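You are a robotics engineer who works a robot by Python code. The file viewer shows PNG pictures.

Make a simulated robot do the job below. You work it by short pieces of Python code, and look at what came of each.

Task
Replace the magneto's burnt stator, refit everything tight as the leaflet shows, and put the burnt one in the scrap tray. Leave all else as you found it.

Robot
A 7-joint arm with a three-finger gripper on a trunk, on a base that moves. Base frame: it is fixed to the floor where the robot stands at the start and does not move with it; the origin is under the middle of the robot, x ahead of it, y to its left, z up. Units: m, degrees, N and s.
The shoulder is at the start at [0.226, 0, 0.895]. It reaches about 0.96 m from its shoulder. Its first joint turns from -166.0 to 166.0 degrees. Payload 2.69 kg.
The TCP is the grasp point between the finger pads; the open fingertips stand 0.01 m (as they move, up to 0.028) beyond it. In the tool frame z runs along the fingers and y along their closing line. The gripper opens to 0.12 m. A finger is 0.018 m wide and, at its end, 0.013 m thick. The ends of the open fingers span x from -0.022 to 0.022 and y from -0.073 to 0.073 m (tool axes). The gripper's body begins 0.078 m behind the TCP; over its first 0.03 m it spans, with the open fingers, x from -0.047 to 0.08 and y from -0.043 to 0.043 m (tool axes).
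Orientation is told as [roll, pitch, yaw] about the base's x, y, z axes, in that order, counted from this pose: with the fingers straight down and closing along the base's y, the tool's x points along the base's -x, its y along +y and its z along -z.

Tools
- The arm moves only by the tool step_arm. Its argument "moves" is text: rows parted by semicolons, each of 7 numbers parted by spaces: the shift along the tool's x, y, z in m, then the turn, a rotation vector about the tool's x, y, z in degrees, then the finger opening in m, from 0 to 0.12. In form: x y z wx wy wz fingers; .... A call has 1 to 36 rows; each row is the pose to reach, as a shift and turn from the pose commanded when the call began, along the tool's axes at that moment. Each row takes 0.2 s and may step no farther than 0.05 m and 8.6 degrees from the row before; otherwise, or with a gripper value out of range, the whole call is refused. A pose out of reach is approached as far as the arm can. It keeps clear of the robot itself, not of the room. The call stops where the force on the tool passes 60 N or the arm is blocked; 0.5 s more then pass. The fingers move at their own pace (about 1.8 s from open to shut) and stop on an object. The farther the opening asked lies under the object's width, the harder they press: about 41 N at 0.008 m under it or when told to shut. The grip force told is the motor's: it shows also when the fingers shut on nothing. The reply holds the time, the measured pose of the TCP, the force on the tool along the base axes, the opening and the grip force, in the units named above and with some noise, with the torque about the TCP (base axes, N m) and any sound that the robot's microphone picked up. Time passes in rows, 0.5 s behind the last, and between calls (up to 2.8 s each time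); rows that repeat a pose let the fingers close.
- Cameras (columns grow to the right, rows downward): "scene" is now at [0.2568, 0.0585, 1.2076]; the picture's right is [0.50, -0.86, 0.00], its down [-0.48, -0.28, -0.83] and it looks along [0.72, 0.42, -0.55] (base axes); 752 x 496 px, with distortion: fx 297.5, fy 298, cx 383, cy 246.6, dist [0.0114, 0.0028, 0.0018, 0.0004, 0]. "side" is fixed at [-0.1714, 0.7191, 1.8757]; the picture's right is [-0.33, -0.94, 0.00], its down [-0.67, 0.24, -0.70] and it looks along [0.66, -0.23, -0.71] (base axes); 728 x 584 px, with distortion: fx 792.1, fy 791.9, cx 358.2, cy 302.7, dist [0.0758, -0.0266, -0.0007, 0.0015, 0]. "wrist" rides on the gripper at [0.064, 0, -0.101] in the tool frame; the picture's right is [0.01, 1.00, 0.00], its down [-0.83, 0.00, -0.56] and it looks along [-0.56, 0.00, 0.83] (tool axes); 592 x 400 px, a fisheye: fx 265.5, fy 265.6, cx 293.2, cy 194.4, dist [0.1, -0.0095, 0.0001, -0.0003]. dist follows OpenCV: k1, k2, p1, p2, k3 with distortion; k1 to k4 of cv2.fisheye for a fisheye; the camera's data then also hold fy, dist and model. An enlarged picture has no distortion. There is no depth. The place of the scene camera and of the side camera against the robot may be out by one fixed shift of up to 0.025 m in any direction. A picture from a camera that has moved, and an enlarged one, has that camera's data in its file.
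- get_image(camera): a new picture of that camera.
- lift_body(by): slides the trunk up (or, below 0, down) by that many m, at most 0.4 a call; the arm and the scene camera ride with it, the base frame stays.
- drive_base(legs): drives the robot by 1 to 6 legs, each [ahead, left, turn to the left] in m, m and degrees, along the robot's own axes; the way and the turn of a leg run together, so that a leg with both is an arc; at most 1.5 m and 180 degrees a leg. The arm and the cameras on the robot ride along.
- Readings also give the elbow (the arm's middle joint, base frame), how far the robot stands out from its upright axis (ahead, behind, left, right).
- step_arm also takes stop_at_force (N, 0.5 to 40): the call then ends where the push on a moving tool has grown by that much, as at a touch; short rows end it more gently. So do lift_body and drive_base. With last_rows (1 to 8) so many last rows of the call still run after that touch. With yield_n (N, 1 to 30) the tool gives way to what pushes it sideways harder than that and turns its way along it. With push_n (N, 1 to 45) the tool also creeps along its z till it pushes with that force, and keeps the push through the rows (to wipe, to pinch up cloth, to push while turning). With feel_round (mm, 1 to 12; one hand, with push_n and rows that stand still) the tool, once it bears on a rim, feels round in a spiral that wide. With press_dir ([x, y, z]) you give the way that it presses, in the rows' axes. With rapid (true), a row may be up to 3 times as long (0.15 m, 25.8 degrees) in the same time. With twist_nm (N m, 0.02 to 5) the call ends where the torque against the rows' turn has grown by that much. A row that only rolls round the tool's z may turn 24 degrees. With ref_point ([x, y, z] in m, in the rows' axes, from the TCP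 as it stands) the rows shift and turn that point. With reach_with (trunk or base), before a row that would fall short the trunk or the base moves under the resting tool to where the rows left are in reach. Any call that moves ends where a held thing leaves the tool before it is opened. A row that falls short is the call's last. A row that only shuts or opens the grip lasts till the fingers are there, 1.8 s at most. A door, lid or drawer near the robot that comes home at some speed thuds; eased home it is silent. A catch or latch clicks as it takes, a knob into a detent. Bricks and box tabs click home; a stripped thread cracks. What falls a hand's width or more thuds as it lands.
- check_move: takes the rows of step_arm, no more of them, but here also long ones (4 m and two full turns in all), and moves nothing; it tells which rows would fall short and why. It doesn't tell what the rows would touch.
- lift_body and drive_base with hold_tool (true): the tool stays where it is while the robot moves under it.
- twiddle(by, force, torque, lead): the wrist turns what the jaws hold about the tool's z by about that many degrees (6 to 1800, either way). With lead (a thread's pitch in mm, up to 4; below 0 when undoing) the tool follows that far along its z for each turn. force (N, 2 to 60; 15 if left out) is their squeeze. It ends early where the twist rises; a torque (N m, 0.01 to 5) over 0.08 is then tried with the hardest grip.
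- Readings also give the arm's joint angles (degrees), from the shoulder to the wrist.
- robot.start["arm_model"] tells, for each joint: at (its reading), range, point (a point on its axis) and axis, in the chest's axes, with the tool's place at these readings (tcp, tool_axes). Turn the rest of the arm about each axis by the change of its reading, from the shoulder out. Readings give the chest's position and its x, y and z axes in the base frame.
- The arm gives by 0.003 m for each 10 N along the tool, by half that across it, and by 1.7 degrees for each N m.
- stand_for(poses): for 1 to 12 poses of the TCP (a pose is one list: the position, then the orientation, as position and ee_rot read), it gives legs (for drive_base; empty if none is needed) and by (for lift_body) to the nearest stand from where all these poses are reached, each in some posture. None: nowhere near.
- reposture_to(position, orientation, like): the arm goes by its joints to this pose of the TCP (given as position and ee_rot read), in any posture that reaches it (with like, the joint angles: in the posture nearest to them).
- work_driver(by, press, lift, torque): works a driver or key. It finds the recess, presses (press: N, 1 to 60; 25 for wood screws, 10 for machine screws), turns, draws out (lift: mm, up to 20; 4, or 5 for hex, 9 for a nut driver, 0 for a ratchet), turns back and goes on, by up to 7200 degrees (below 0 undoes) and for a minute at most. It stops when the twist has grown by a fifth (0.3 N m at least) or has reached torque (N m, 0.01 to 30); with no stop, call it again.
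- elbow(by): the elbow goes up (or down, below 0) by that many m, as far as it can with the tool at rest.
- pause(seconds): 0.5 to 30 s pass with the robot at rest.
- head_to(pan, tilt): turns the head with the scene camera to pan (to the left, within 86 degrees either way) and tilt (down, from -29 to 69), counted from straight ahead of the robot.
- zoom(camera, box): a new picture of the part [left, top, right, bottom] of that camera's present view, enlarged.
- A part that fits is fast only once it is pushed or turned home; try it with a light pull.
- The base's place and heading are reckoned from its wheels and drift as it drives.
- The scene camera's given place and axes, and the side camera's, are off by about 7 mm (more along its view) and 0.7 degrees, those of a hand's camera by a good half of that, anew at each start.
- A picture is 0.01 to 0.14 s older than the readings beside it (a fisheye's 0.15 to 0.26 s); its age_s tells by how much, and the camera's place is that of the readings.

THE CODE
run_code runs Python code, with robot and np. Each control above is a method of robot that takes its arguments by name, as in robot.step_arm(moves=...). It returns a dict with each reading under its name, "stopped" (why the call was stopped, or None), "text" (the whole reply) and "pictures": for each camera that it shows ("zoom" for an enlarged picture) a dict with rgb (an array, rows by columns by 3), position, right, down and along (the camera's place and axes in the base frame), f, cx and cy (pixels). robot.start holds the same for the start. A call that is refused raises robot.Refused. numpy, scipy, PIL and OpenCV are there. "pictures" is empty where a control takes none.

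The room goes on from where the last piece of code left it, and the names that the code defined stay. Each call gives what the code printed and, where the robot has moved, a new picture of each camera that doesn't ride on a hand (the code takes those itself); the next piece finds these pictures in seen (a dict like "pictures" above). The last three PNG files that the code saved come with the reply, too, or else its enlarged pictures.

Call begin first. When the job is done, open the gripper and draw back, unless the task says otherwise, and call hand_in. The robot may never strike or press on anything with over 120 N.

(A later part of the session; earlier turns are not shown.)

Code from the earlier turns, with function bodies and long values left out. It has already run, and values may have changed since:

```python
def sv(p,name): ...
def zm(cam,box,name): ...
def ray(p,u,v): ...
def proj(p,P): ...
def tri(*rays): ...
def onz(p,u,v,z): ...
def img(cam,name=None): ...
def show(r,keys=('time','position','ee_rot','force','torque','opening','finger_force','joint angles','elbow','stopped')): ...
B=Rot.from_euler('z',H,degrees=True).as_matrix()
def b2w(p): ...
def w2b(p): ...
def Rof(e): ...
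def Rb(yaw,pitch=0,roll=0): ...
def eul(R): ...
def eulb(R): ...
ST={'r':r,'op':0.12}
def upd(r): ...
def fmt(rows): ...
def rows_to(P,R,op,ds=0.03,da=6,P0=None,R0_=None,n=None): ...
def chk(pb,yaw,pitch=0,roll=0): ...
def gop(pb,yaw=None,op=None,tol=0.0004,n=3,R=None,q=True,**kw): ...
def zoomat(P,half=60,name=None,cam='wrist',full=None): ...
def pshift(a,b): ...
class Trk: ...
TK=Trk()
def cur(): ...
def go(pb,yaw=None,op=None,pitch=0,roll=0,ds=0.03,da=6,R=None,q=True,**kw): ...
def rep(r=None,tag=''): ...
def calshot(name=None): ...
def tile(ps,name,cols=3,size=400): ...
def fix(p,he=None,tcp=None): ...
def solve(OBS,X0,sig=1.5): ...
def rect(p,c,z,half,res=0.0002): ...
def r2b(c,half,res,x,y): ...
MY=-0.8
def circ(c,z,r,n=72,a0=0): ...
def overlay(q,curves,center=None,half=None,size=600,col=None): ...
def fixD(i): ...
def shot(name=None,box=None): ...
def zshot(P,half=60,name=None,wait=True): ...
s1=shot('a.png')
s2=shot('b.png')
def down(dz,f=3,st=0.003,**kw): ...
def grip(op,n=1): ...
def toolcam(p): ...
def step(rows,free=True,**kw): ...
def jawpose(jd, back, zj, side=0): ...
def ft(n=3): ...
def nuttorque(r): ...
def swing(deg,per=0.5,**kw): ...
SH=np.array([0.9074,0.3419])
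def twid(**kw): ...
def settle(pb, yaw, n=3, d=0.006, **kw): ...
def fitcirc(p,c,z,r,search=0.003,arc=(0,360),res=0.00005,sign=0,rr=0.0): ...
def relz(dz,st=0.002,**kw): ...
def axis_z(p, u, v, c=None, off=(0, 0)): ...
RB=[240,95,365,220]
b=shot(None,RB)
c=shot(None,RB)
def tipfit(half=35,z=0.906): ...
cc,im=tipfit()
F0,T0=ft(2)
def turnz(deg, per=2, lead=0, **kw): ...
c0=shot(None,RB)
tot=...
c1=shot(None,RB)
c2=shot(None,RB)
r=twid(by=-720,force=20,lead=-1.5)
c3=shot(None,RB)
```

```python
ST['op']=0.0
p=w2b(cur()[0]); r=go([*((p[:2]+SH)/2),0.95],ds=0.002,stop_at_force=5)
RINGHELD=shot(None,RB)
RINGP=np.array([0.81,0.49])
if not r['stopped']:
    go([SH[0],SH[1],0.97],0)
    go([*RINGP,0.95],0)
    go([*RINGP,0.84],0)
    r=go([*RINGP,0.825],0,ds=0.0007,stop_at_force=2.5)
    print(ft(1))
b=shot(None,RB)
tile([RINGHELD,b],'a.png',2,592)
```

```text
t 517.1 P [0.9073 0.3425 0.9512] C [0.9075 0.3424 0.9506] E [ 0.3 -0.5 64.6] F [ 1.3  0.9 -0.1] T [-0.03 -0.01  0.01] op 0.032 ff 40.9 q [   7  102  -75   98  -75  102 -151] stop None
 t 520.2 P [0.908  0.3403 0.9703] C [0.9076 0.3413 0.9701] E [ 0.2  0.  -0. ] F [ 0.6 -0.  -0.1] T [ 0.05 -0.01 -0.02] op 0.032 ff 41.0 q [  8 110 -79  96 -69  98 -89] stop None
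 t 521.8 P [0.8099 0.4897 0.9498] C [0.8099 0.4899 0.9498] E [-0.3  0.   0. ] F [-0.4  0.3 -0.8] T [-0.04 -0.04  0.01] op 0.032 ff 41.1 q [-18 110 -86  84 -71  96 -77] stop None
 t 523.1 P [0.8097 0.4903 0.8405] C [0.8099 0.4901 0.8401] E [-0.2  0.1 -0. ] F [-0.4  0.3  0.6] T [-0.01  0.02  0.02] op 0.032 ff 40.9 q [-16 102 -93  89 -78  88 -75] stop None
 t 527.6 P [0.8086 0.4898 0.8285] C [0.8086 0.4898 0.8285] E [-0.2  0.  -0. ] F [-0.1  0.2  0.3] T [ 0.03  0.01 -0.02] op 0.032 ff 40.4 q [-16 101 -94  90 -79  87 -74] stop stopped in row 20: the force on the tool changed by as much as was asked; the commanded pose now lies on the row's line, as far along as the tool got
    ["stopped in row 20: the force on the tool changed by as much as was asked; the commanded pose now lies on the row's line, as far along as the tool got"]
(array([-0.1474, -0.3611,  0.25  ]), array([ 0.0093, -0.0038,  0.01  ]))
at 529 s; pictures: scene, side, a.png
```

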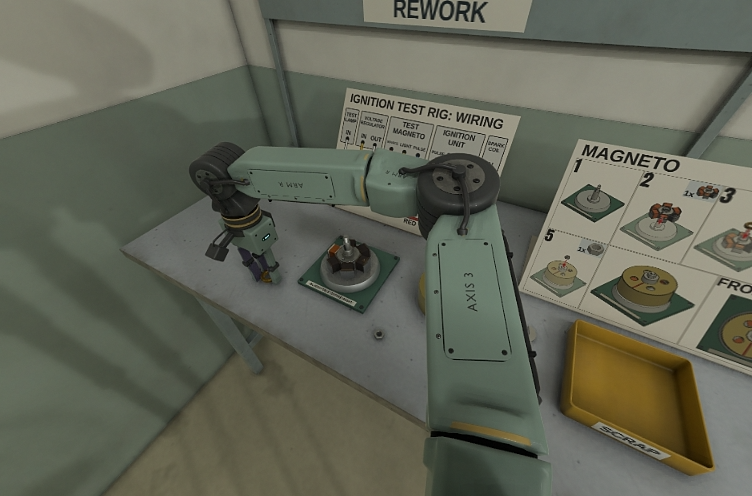

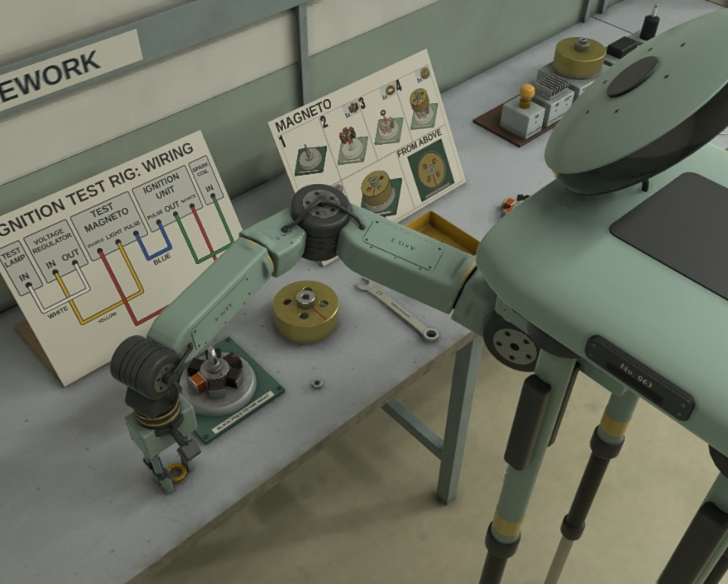

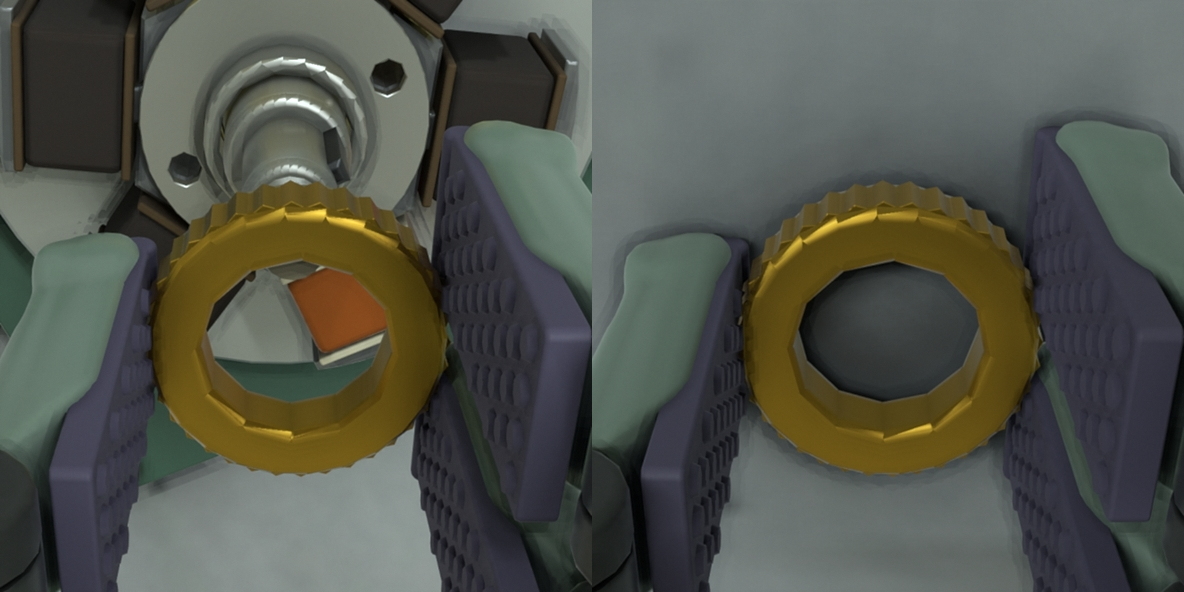

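```python
grip(0.044)
go([*RINGP,0.86],0,ds=0.01)
go([*RINGP,0.96],0,op=0.108)
go([*SH,0.96],MY)
go([*SH,0.93],MY)
cc,im=tipfit(z=0.9052); print(cc)
oldtop=zshot([*SH,0.855],100)
go([*SH,0.875],MY,ds=0.008)
cc,im2=tipfit(z=0.9052); print(cc)
r=go([*SH,0.854],MY,ds=0.003,stop_at_force=4)
SB=[150,40,456,300]
b=shot(None,SB)
tile([rect(oldtop,SH,0.855,0.055,0.0002)[0],im2,b],'a.png',3,592)
zm('side',[170,335,260,415],'c.png');
```

```text
t 530.5 P [0.8117 0.4905 0.8599] C [0.8109 0.4903 0.8599] E [-0.2  0.1 -0. ] F [-0.5  0.3 -1. ] T [0.01 0.01 0.03] op 0.0435 ff 0.1 q [-16 103 -91  89 -77  89 -75] stop None
 t 531.7 P [0.8097 0.4874 0.9591] C [0.8098 0.4888 0.9597] E [ 0.3 -0.2  0.2] F [0.5 1.  0.1] T [-0.02 -0.01  0.03] op 0.1084 ff 0.4 q [-17 110 -85  83 -71  97 -78] stop None
 t 533.3 P [0.9071 0.3426 0.9594] C [0.9074 0.3421 0.9596] E [ 0.4  0.1 -0.7] F [-0.3 -0.6 -0.9] T [ 0.01 -0.   -0.02] op 0.1082 ff 0.1 q [  8 108 -79  97 -70  98 -88] stop None
 t 534.0 P [0.9061 0.3426 0.9325] C [0.907  0.3421 0.9307] E [ 0.2 -0.1 -0.8] F [-0.5 -1.1 -0.3] T [ 0.01 -0.01  0.01] op 0.1082 ff 0.1 q [  8 106 -81  99 -72  96 -87] stop None
[0.9079 0.3424]
 t 536.8 P [0.9079 0.342  0.875 ] C [0.9075 0.342  0.875 ] E [ 0.2  0.1 -0.7] F [-0.6  0.4  0.4] T [0.03 0.03 0.  ] op 0.1082 ff 0.1 q [  9 102 -86 102 -77  91 -86] stop None
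[0.9049 0.3427]
 t 539.1 P [0.9083 0.3426 0.8527] C [0.9076 0.3421 0.8537] E [ 0.3  0.1 -0.8] F [-0.5  1.5 -0.8] T [-0.04  0.02  0.01] op 0.1082 ff 0.0 q [  9 101 -88 103 -79  90 -85] stop None
at 540 s; pictures: scene, side, a.png, c.png
```

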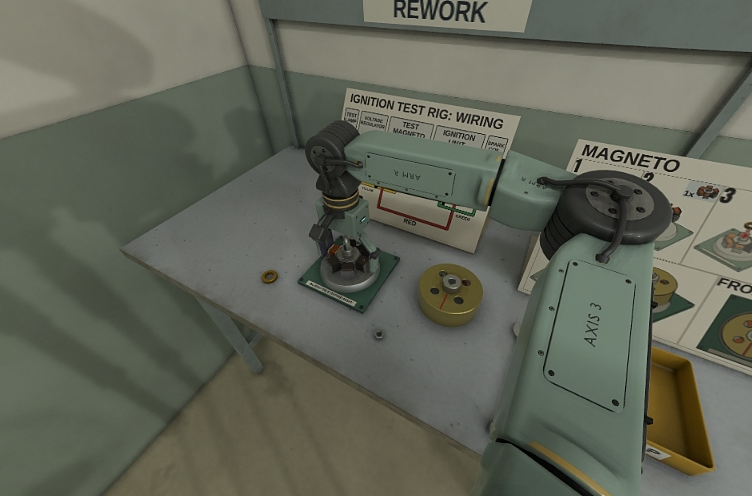

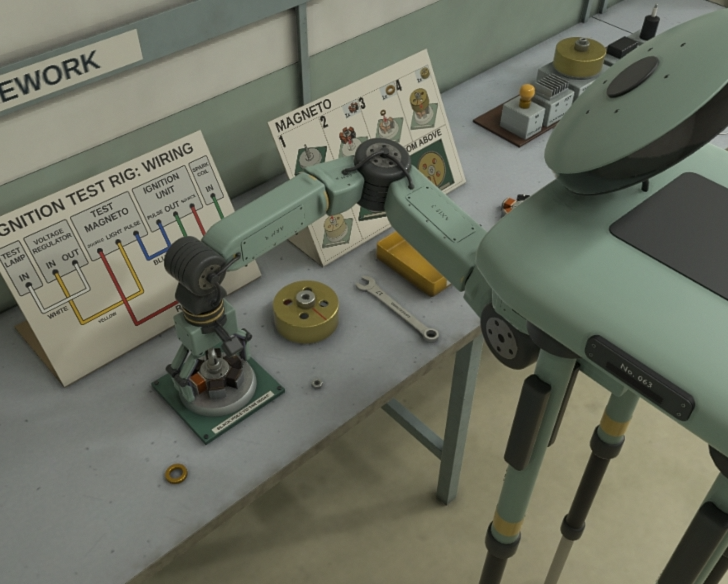

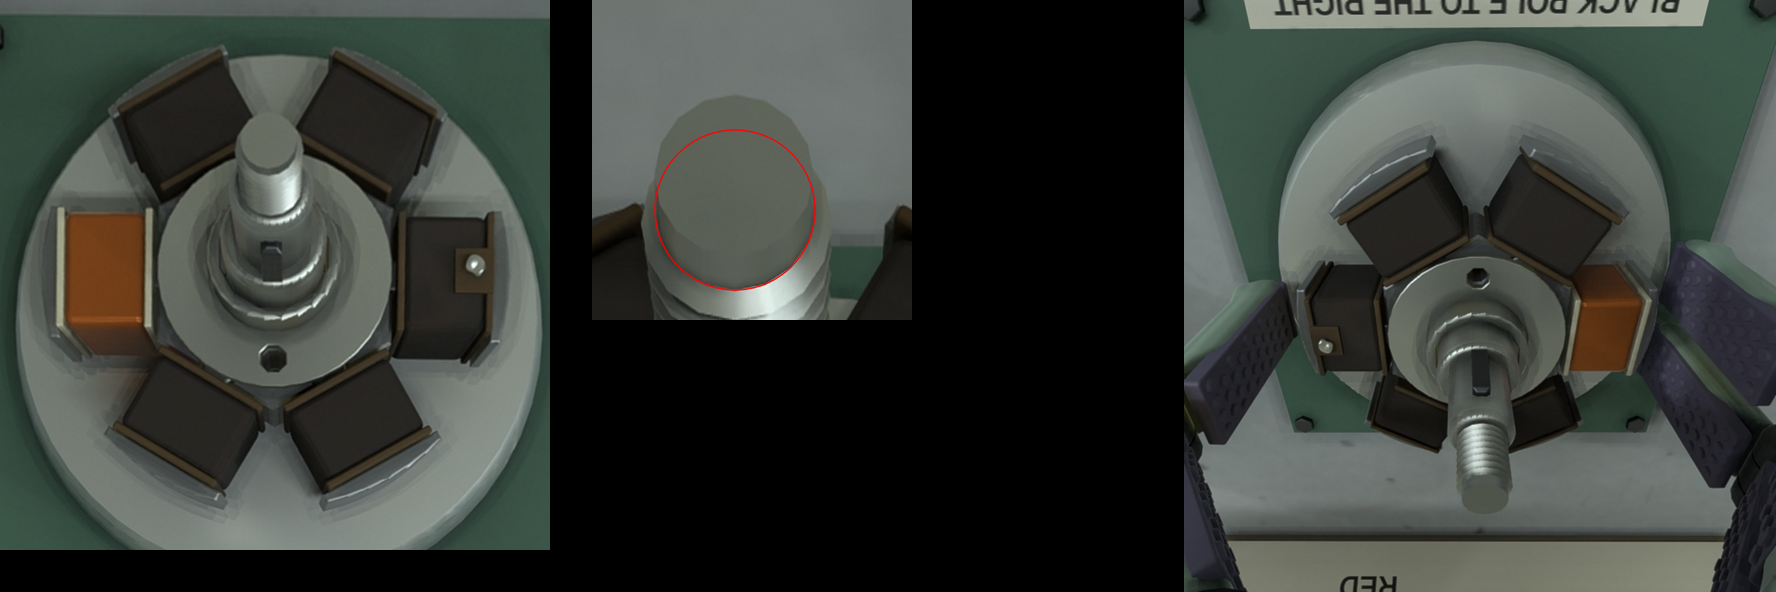

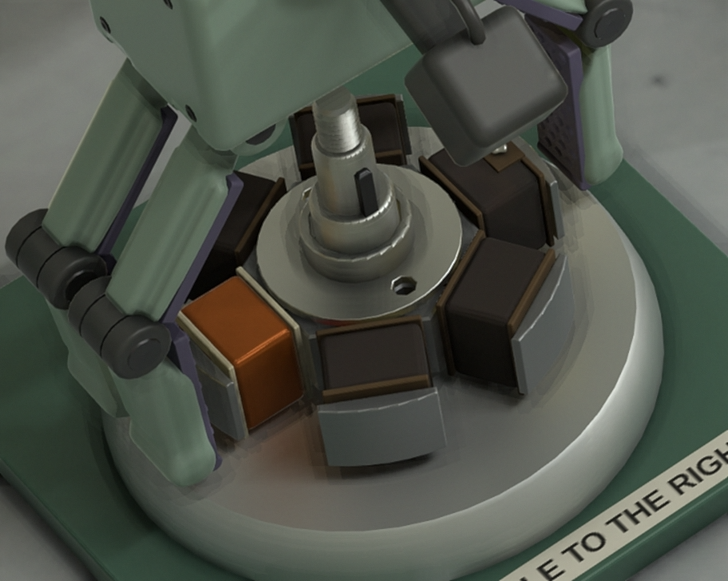

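```python
go([SH[0],SH[1]+0.0004,0.854],MY)
r=grip(0.07); rep(r); print(ft(2))
OS0=shot(None,SB); OSP=w2b(cur()[0]); SEATZ=zm('side',[170,335,260,415],'seat_old.png')
h=0
for dz in (0.002,0.003,0.005,0.01,0.01,0.015,0.015,0.02,0.02):
    r=relz(dz,0.001 if h<0.01 else 0.003,stop_at_force=20); h+=dz; r2=upd(robot.pause(seconds=0.5))
    print(round(h,3),w2b(r2['position']),np.round(w2b(r2['mean force']),1),np.round(w2b(r2['torque']),2),r2['opening'],r['stopped'])
    if r['stopped'] or np.linalg.norm(r2['mean force'])>25: break
OS1=shot(None,SB)
tile([OS0,OS1],'a.png',2,592)
zm('side',[140,300,300,450],'c.png');
```

```text
t 539.9 P [0.9082 0.3426 0.8528] C [0.9074 0.3423 0.854 ] E [ 0.3  0.1 -0.8] F [-0.3 -0.3 -0.4] T [ 0.01 -0.03  0.01] op 0.1082 ff 0.1 q [  9 101 -88 103 -79  90 -85] stop None
 t 540.9 P [0.908  0.3429 0.8528] C [0.9075 0.3424 0.8538] E [-0.1 -0.3 -0.8] F [-0.7 -0.5 -0.7] T [0.05 0.03 0.02] op 0.0963 ff 39.6 q [  9 101 -88 103 -79  90 -85] stop None
    ['mean force: [-0.29, 0.3, -0.08]']
(array([-0.8458,  0.9446,  0.33  ]), array([ 0.1087,  0.015 , -0.015 ]))
0.002 [0.908  0.3429 0.8529] [-1.   0.2 -5. ] [-0.01  0.02  0.02] 0.0963 None
0.005 [0.9081 0.3424 0.8578] [-0.6 -0.6 -6.2] [0.   0.01 0.  ] 0.0963 None
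0.01 [0.9081 0.3415 0.863 ] [-1.6  0.7 -6.9] [0.01 0.03 0.05] 0.0963 None
0.02 [0.9074 0.3426 0.8715] [ 0.5  0.  -6.1] [-0.    0.02  0.  ] 0.0963 None
0.03 [0.9084 0.3424 0.8817] [-1.2 -0.4 -6.1] [-0.02  0.02  0.03] 0.0963 None
0.045 [0.9075 0.3422 0.8976] [ 0.3 -0.6 -6.1] [-0.05 -0.01  0.01] 0.0963 None
0.06 [0.9082 0.342  0.9141] [-0.3  0.1 -6.3] [ 0.02  0.   -0.04] 0.0963 None
0.08 [0.9073 0.3416 0.9337] [ 0.1 -0.5 -6. ] [-0.02  0.01  0.02] 0.0963 None
0.1 [0.9079 0.3423 0.9539] [-0.4  0.2 -5.6] [0.   0.   0.03] 0.0963 None
at 559 s; pictures: scene, side, seat_old.png, a.png, c.png
```

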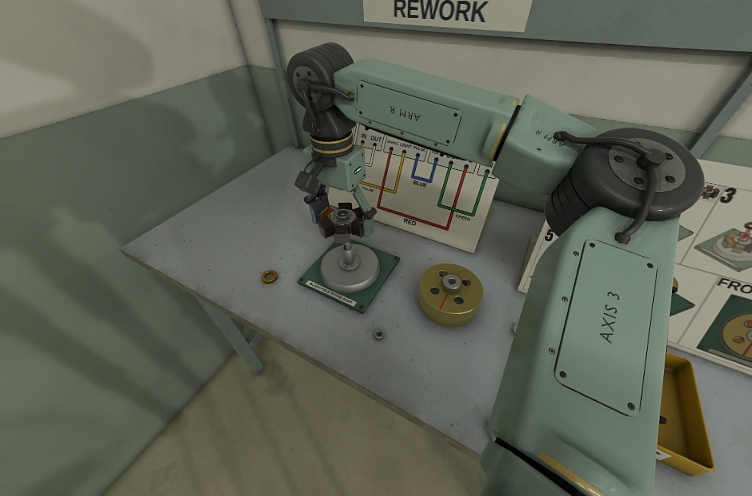

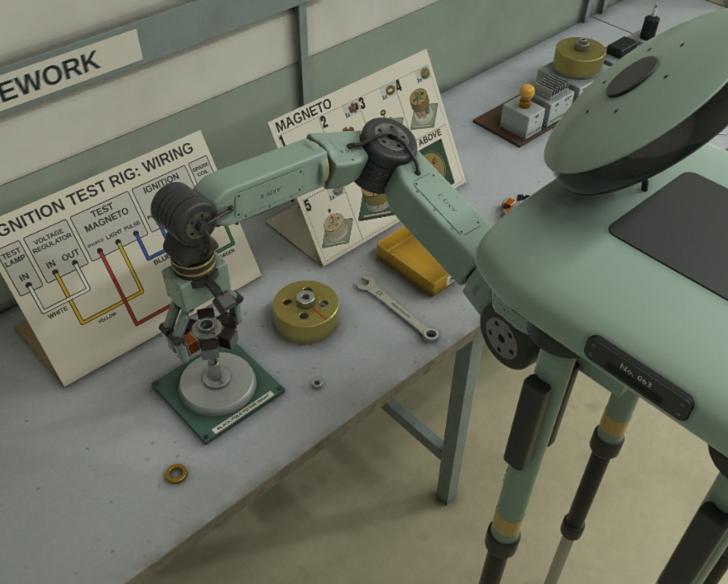

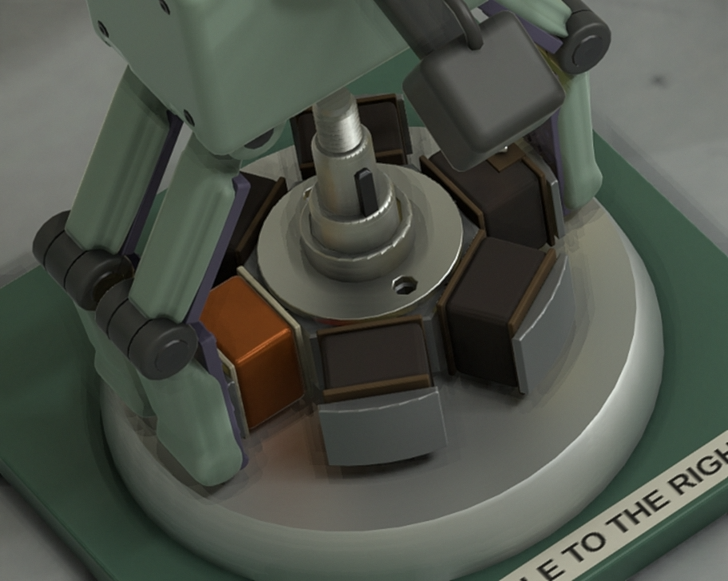

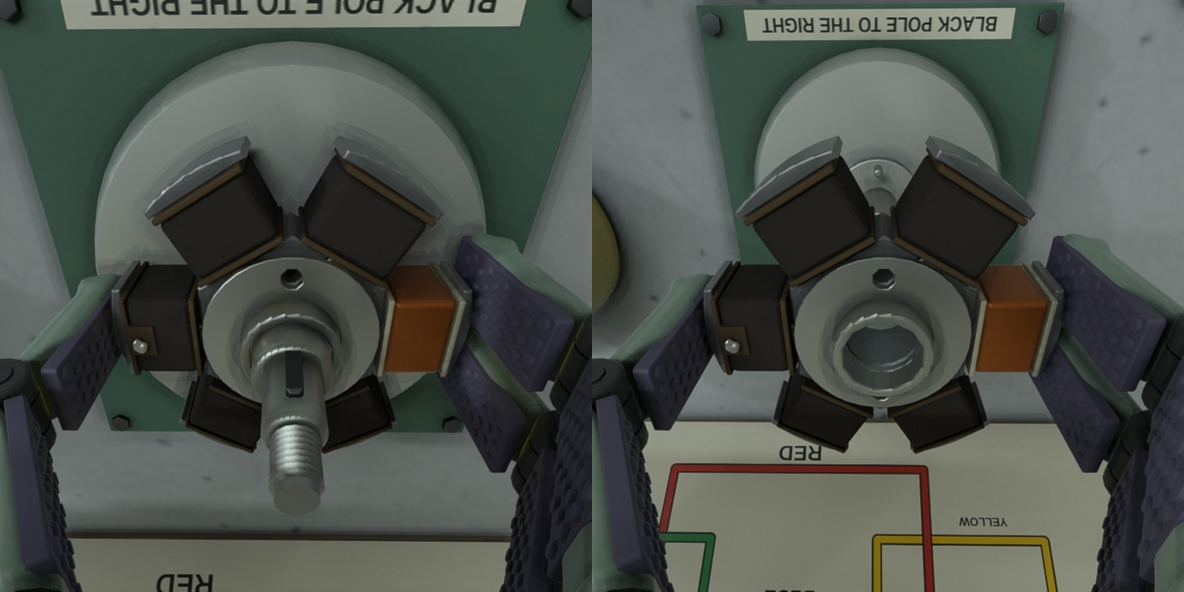

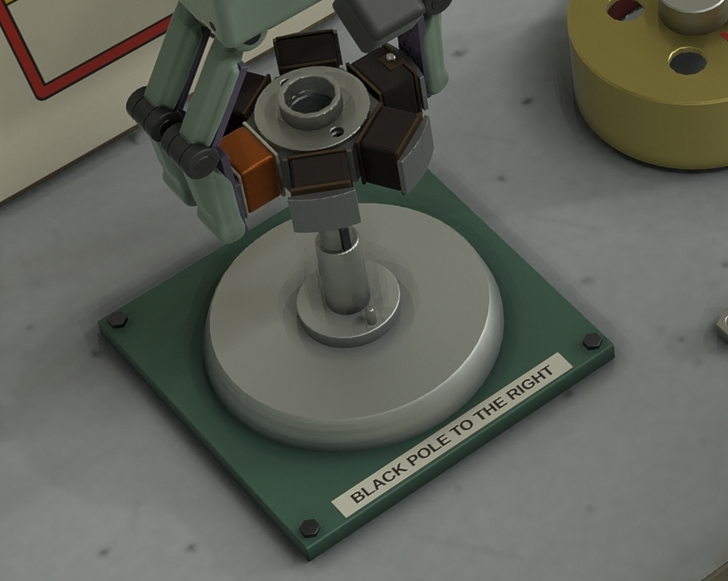

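```python
ST['w']=6
C=[tri(ray(s1,*a_),ray(s2,*b_)) for a_,b_ in [((228,19),(220,170)),((243,197),(389,170)),((61,48),(238,278)),((106,197),(365,278))]]
for c_,e in C: print(c_@B,e)
zr=np.mean([(c_@B)[2] for c_,e in C])
tile([rect(s1,[0.90,-0.17],zr,0.15,0.0005)[0],rect(s2,[0.90,-0.17],zr,0.15,0.0005)[0]],'a.png',2,600)
```

```text
[ 0.8184 -0.0908  0.842 ] [4.119926860320257e-05, 4.119926860336496e-05]
[ 0.9738 -0.0942  0.8363] [0.0010126884259519851, 0.0010126884259518817]
[ 0.8176 -0.2339  0.8504] [0.0004128378272531047, 0.0004128378272529764]
[ 0.9779 -0.2571  0.8325] [0.0007353400388483625, 0.0007353400388483237]
at 559 s; pictures: a.png
```

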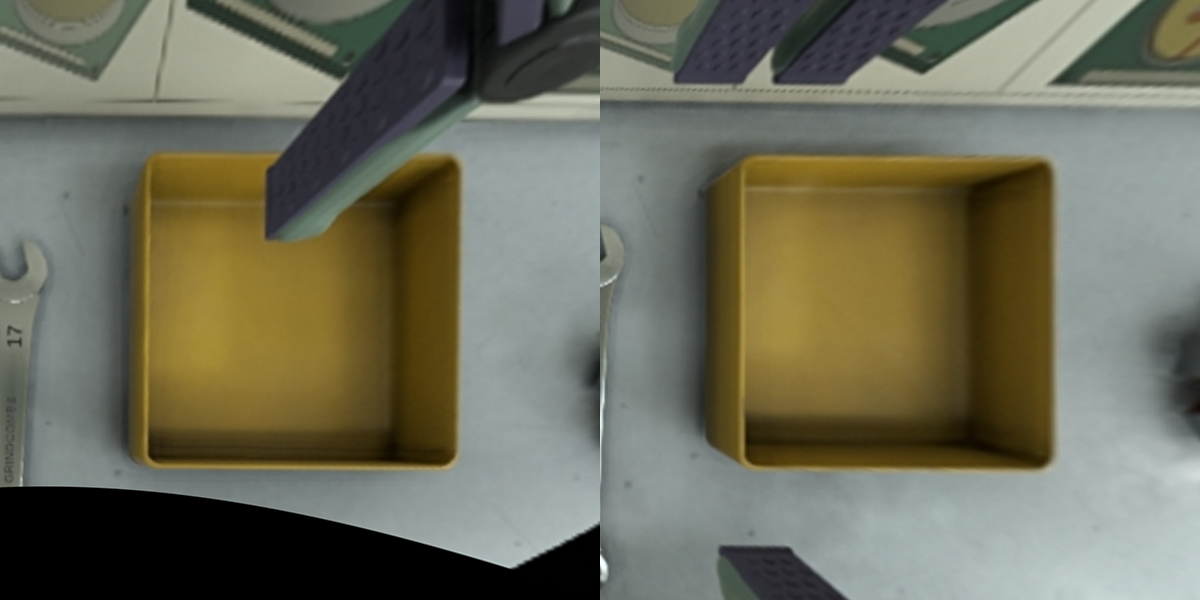

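```python
TRAY=np.array([0.8945,-0.170])
go([*SH,0.98],MY,ds=0.01)
r=go([*TRAY,0.98],-45,ds=0.02); print(w2b(r['elbow']))
r=go([*TRAY,0.885],-45,ds=0.015); print(w2b(r['elbow']))
a=shot()
r=go([*TRAY,0.822],-45,ds=0.002,stop_at_force=4); print(ft(1))
b=shot()
tile([a,b],'a.png',2,592)
```

```text
t 560.2 P [0.9077 0.342  0.9795] C [0.9075 0.3419 0.9799] E [-0.1 -0.2 -0.6] F [ 0.1 -0.8 -5.7] T [-0.01  0.01  0.  ] op 0.0963 ff 40.6 q [  8 110 -78  95 -69 100 -88] stop None
 t 565.9 P [ 0.8931 -0.1709  0.9811] C [ 0.8937 -0.1704  0.9808] E [ -0.2  -0.1 -44.8] F [-0.7  0.5 -7.2] T [-0.02  0.01  0.01] op 0.0963 ff 40.6 q [  88  106  -66  116  -65  103 -100] stop None
[ 0.5873 -0.3407  1.123 ]
 t 567.7 P [ 0.8951 -0.1697  0.8849] C [ 0.8948 -0.1699  0.885 ] E [ -0.2  -0.2 -44.8] F [ 0.1 -0.  -5.7] T [ 0.01 -0.    0.04] op 0.0963 ff 40.7 q [ 89  99 -77 124 -76  96 -99] stop None
[ 0.5886 -0.3551  1.0779]
 t 575.1 P [ 0.8943 -0.1694  0.8272] C [ 0.8943 -0.1694  0.8272] E [ -0.2   0.  -45.1] F [ 0.7  0.1 -5.3] T [-0.03  0.02  0.01] op 0.0963 ff 41.4 q [ 89  95 -84 126 -82  92 -98] stop stopped in row 32: the force on the tool changed by as much as was asked; the commanded pose now lies on the row's line, as far along as the tool got
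    ["stopped in row 32: the force on the tool changed by as much as was asked; the commanded pose now lies on the row's line, as far along as the tool got"]
(array([-0.1359, -0.0418, -5.71  ]), array([-0.0206, -0.024 ,  0.    ]))
at 576 s; pictures: scene, side, a.png
```

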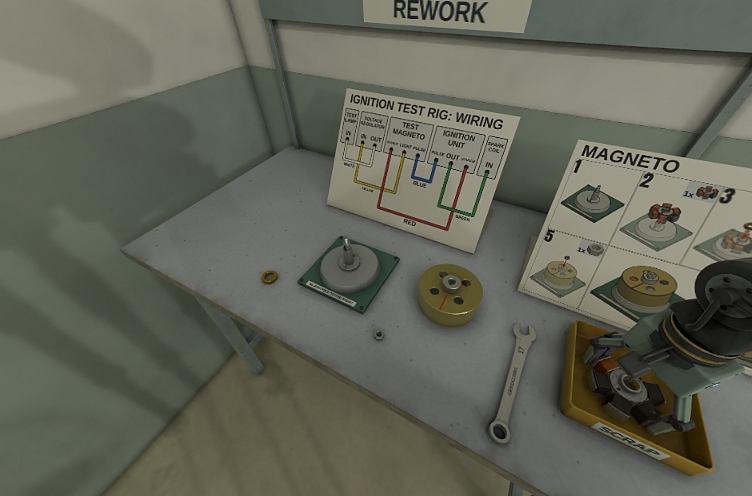

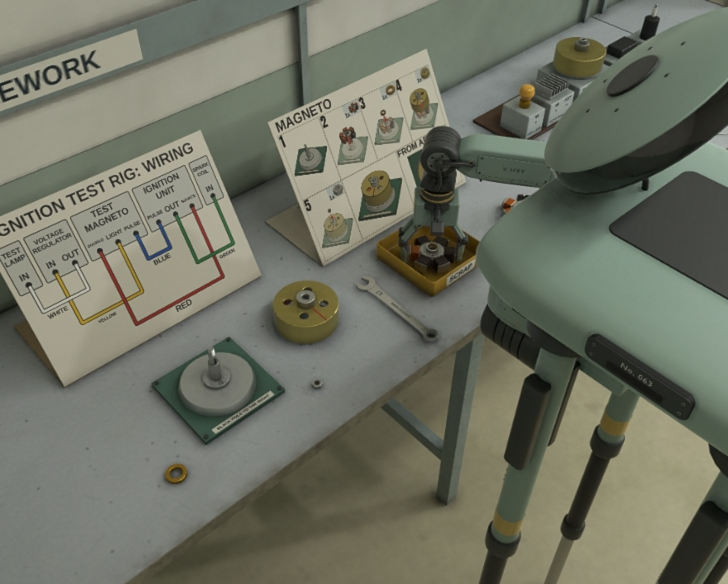

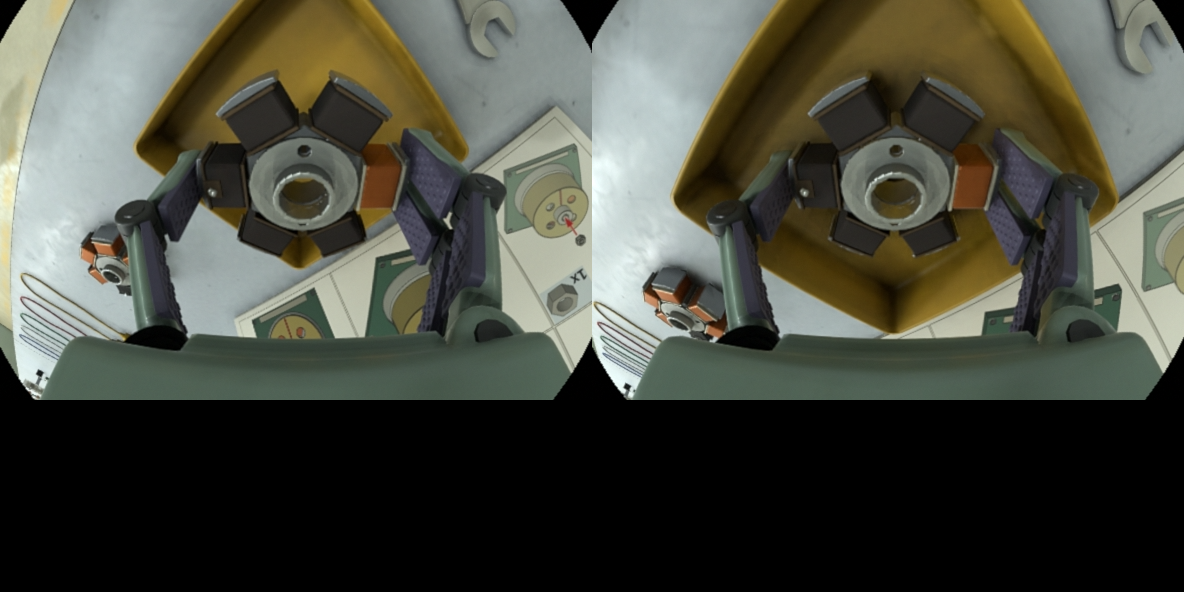

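```python
r=relz(-0.0012,0.0006); print(ft(1))
grip(0.105); ST['w']=0
r=upd(robot.pause(seconds=0.5)); TK.reset(r)
go([*TRAY,0.90],-45,ds=0.008)
go([*TRAY,0.94],-45,op=0.12)
r=go([0.88,-0.40,0.93],-45); print(w2b(r['elbow']))
n1=shot()
r=go([0.88,-0.43,0.91],-90); print(w2b(r['elbow']))
n2=shot()
tile([n1,n2],'a.png',2,592)
```

```text
(array([-0.36  ,  0.3089, -2.8   ]), array([-0.0816,  0.0117,  0.    ]))
 t 580.5 P [ 0.8934 -0.1707  0.9012] C [ 0.8938 -0.1704  0.9006] E [  0.3  -0.2 -45.2] F [0.4 0.6 0.8] T [0.01 0.02 0.03] op 0.1052 ff 0.0 q [ 89 100 -75 123 -74  96 -99] stop None
 t 581.4 P [ 0.8941 -0.1699  0.9405] C [ 0.8944 -0.17    0.9402] E [ -0.1   0.1 -45.2] F [0.8 0.1 0.7] T [0.03 0.02 0.  ] op 0.12 ff 0.0 q [ 88 103 -71 120 -69 100 -99] stop None
 t 583.4 P [ 0.881  -0.3999  0.9284] C [ 0.8805 -0.4     0.9291] E [  0.    0.4 -45. ] F [-0.3  0.2  0.5] T [-0.02 -0.01  0.  ] op 0.12 ff 0.0 q [  98  104  -80   93  -75   99 -138] stop None
[ 0.5281 -0.3515  1.102 ]
 t 585.8 P [ 0.8804 -0.4297  0.909 ] C [ 0.8801 -0.4299  0.9096] E [ -0.1   0.1 -90. ] F [-0.3 -0.5  0.1] T [ 0.01 -0.01  0.01] op 0.12 ff 0.1 q [ 98 105 -85  89 -75  95 -98] stop None
[ 0.5282 -0.3499  1.1049]
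at 586 s; pictures: scene, side, a.png
```

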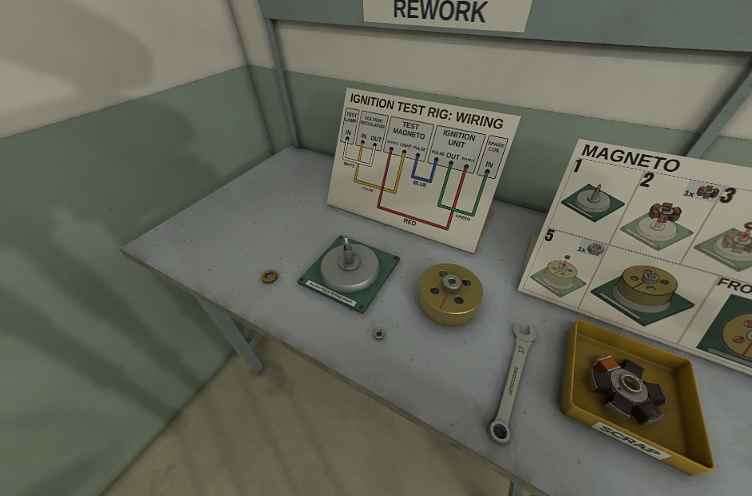

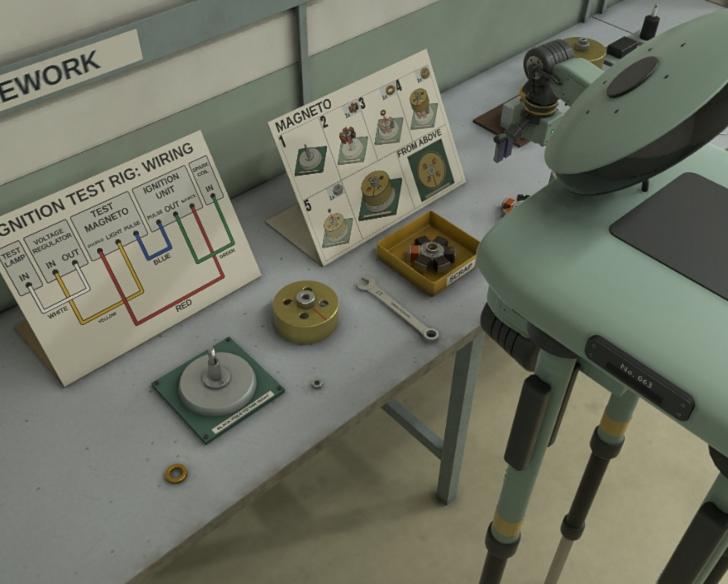

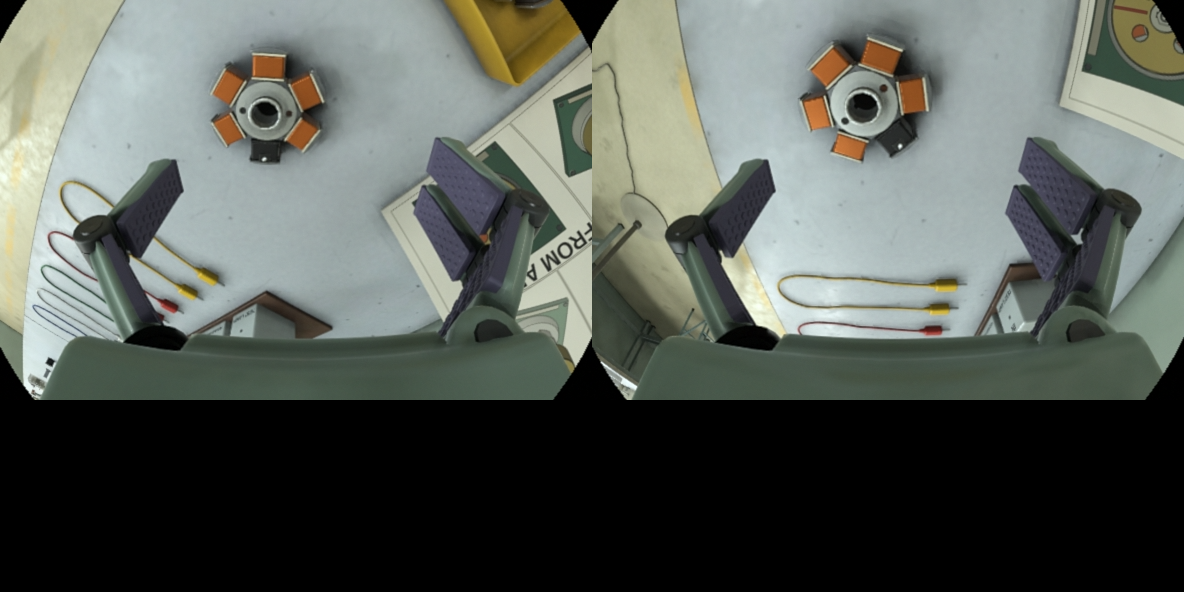

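```python
NS=(tri(ray(n1,265,111),ray(n2,863-592,106))[0]@B); print(NS)
go([NS[0],NS[1],0.89],-79)
a1=zshot([NS[0],NS[1],0.828],85)
go([NS[0],NS[1],0.89],-139)
a2=zshot([NS[0],NS[1],0.828],85)
zs=0.8285
out=[]
for p in (a1,a2):
    cc,rad,im=fitcirc(p,NS[:2],zs,0.0228,rr=0.0005,res=0.0001); print(cc,rad); out.append(im)
tile([rect(a1,NS[:2],zs,0.055,0.000185)[0],rect(a2,NS[:2],zs,0.055,0.000185)[0]]+out,'a.png',2,595)
```

```text
[ 0.859  -0.4181  0.8215]
 t 587.1 P [ 0.8593 -0.4174  0.8908] C [ 0.859  -0.4179  0.8902] E [  0.1  -0.1 -79.1] F [0.  0.3 0.6] T [ 0.05 -0.01 -0.01] op 0.12 ff 0.0 q [ 102  103  -86   96  -76   93 -106] stop None
 t 590.0 P [ 0.8578 -0.418   0.8899] C [ 0.8588 -0.4181  0.89  ] E [   0.     0.1 -138.8] F [ 0.4  0.4 -0.3] T [-0.01 -0.02 -0.03] op 0.12 ff 0.0 q [102 107 -89  96 -72  89 -48] stop None
[ 0.8589 -0.4151] 0.022799999999999997
[ 0.8603 -0.4153] 0.022799999999999997
at 590 s; pictures: scene, side, a.png
```

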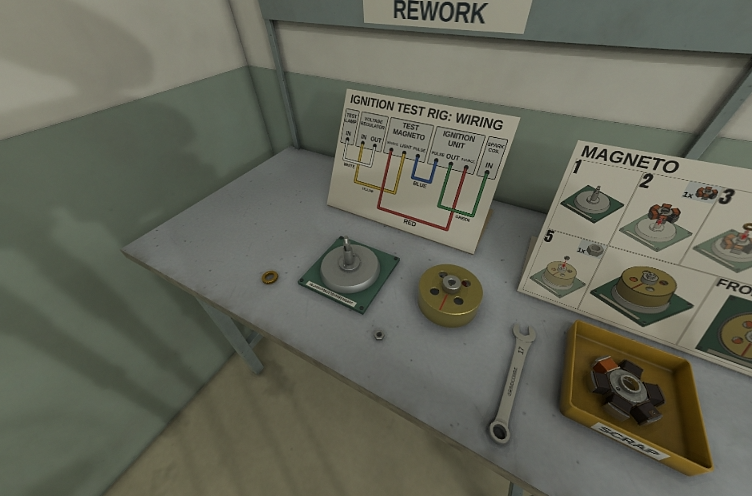

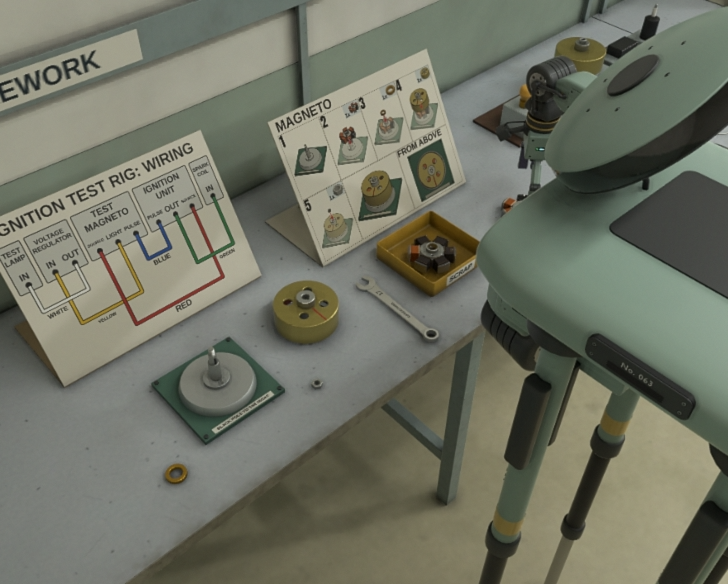

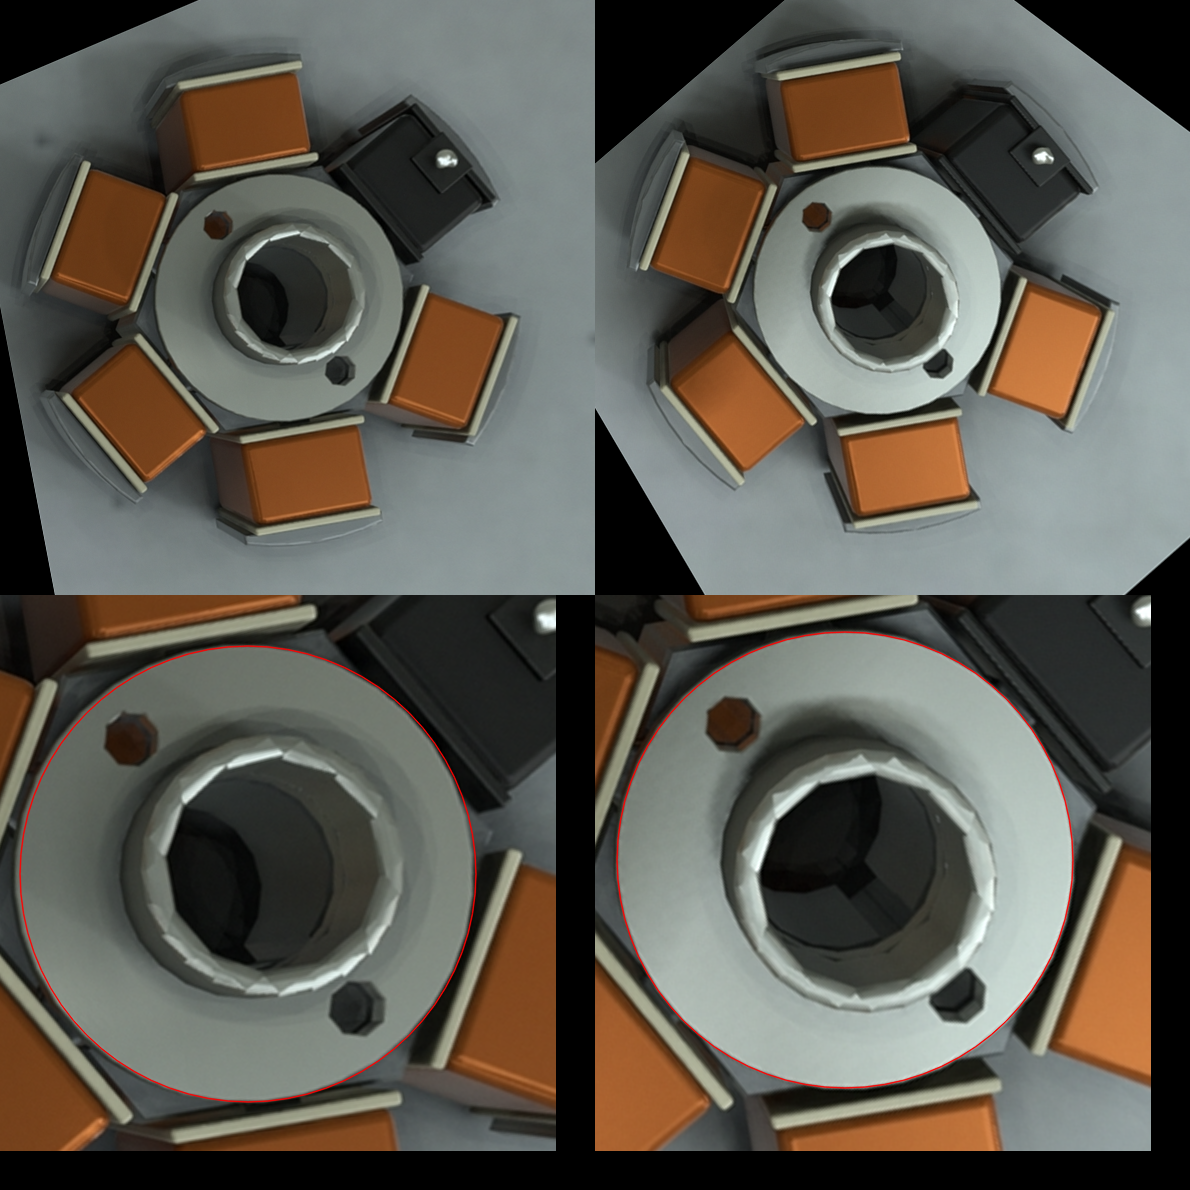

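```python
NSP=np.array([0.8592,-0.4163]); NY=-140.4
go([*NSP,0.85],NY,op=0.11,ds=0.01)
a=zshot([*NSP,0.825],75)
cc,rad,im=fitcirc(a,NSP,0.825,0.0229,rr=0.0003,res=0.0001); print(cc,rad)
r=go([*cc,0.8238],NY,ds=0.002,stop_at_force=4)
b=shot(None,SB)
r=grip(0.07); rep(r); print(ft(2))
NS0=shot(None,SB)
r=relz(0.03,0.003); print(ft(2))
NS1=shot(None,SB)
tile([im,b,NS0,NS1],'a.png',2,592)
```

```text
t 591.9 P [ 0.8593 -0.4168  0.8499] C [ 0.8592 -0.4164  0.85  ] E [  -0.1   -0.1 -140.4] F [0.5 0.3 0.1] T [ 0.02 -0.01 -0.05] op 0.11 ff 0.1 q [102 105 -93  98 -76  86 -45] stop None
[ 0.8596 -0.4156] 0.023199999999999995
 t 595.6 P [ 0.8598 -0.4163  0.8233] C [ 0.8596 -0.4157  0.8237] E [  -0.1   -0.1 -140.4] F [-0.4 -0.   0.9] T [-0.01  0.    0.01] op 0.11 ff 0.1 q [102 103 -95  98 -78  84 -45] stop None
 t 597.1 P [ 0.8598 -0.4163  0.8236] C [ 0.8596 -0.4157  0.8237] E [  -0.2    0.  -140.4] F [-1.2  1.7  1.5] T [-0.13 -0.18  0.04] op 0.096 ff 39.4 q [102 103 -95  98 -78  84 -45] stop None
    ['mean force: [-0.12, 0.24, 0.07]']
(array([-0.204 ,  0.4397,  1.16  ]), array([-0.041 , -0.0211,  0.    ]))
(array([ 0.1551,  0.1419, -6.195 ]), array([-0.0242, -0.0063,  0.02  ]))
at 602 s; pictures: scene, side, a.png
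```

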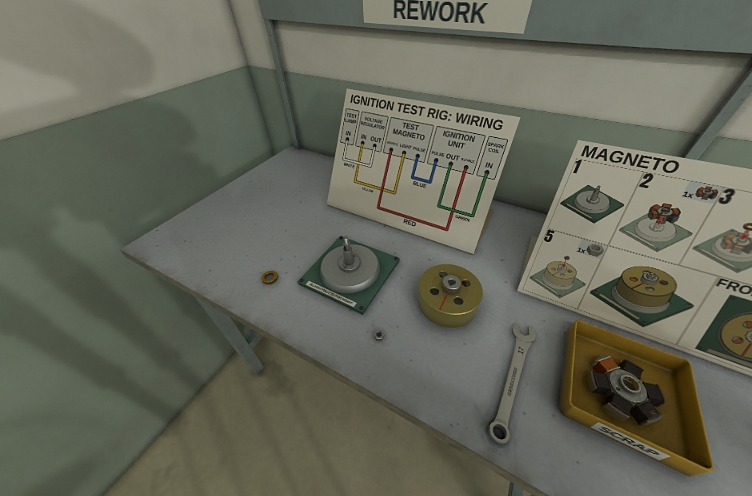

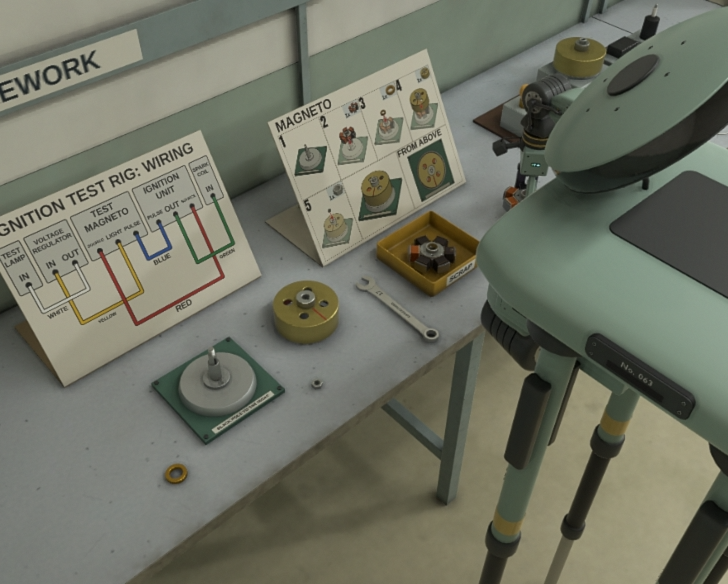

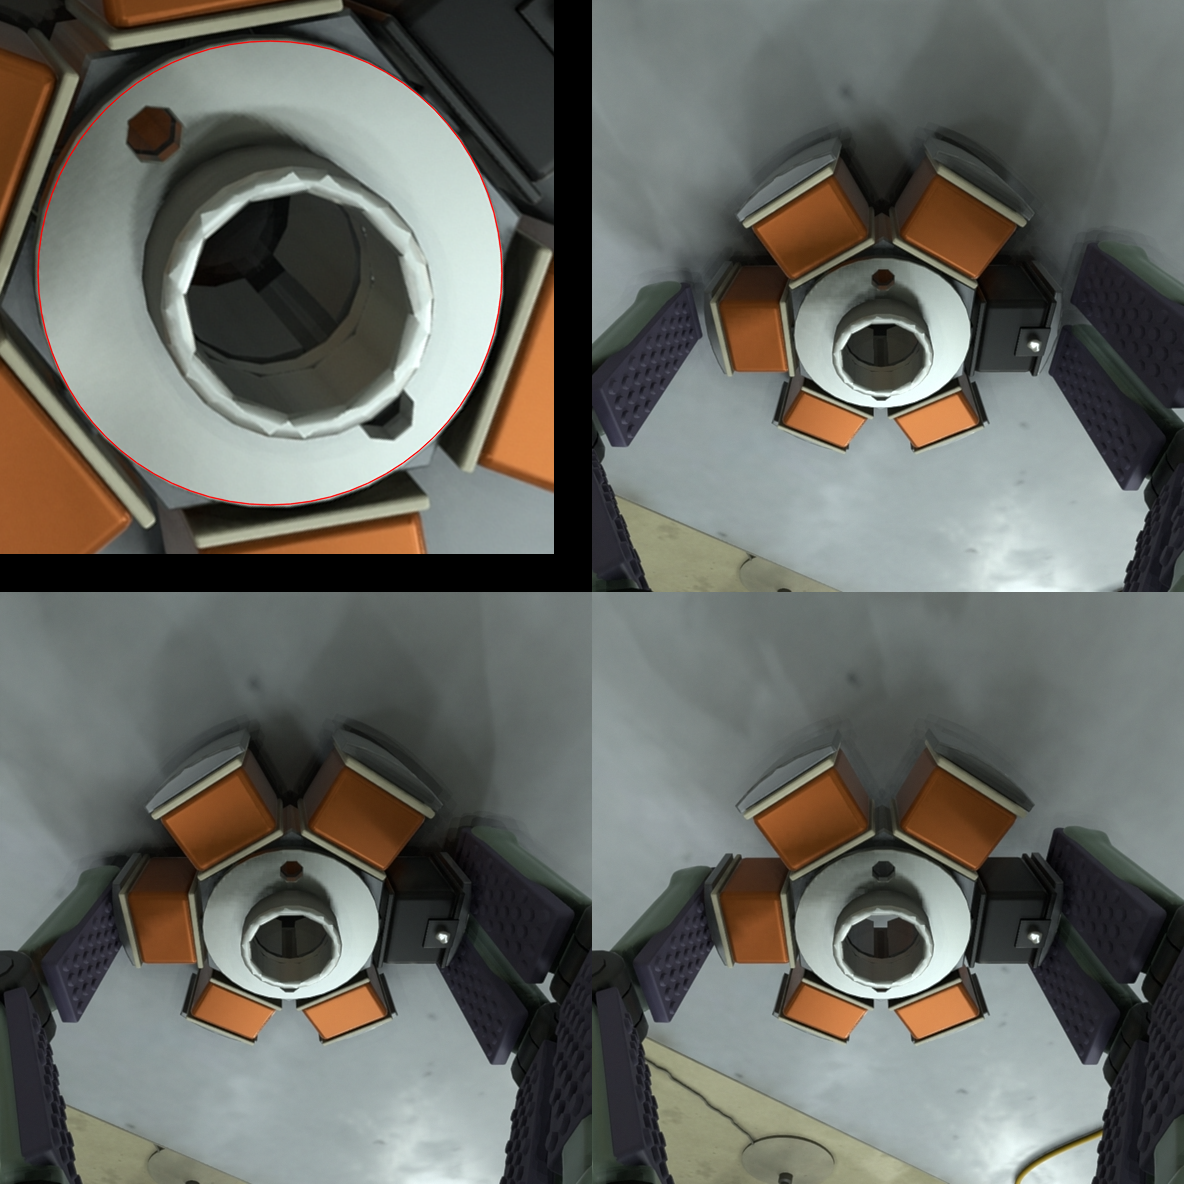

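```python
ST['w']=6
go([*NSP,0.98],NY,ds=0.015)
go([0.88,0.0,0.99],-160,ds=0.02)
SY=-180.8
r=go([*SH,0.98],SY,ds=0.02)
settle([*SH,0.945],SY,2,ds=0.008)
rep()
a=shot(None,SB)
a2=shot(None,[250,40,356,146])
tile([a,a2],'a.png',2,592)
zm('side',[160,300,270,400],'b.png');
zm('scene',[305,195,395,275],'c.png');
```

```text
t 604.6 P [ 0.8594 -0.4158  0.9803] C [ 0.8593 -0.4162  0.9801] E [  -0.1   -0.1 -140.4] F [ 0.2  0.2 -6.3] T [-0.01 -0.03  0.02] op 0.0954 ff 40.9 q [101 111 -81  90 -69  99 -48] stop None
 t 609.3 P [0.8803 0.001  0.9895] C [0.8801 0.0004 0.9898] E [  -0.2   -0.2 -159.7] F [-0.4  0.4 -6.2] T [-0.   -0.01 -0.01] op 0.0954 ff 40.9 q [ 70 112 -64 124 -57  97  41] stop None
 t 613.5 P [0.9062 0.3424 0.9789] C [0.9067 0.3421 0.9793] E [  0.1   0.1 179.3] F [ 0.3 -0.1 -5.7] T [0.02 0.03 0.02] op 0.0954 ff 41.3 q [  8 113 -80  95 -66  97  91] stop None
 t 617.1 P [0.9077 0.3428 0.9465] C [0.9075 0.3421 0.9453] E [  0.2   0.1 179.3] F [ 0.  -0.8 -7. ] T [ 0.    0.01 -0.03] op 0.0954 ff 40.8 q [  9 111 -83  98 -69  94  92] stop None
at 618 s; pictures: scene, side, a.png, b.png, c.png
```

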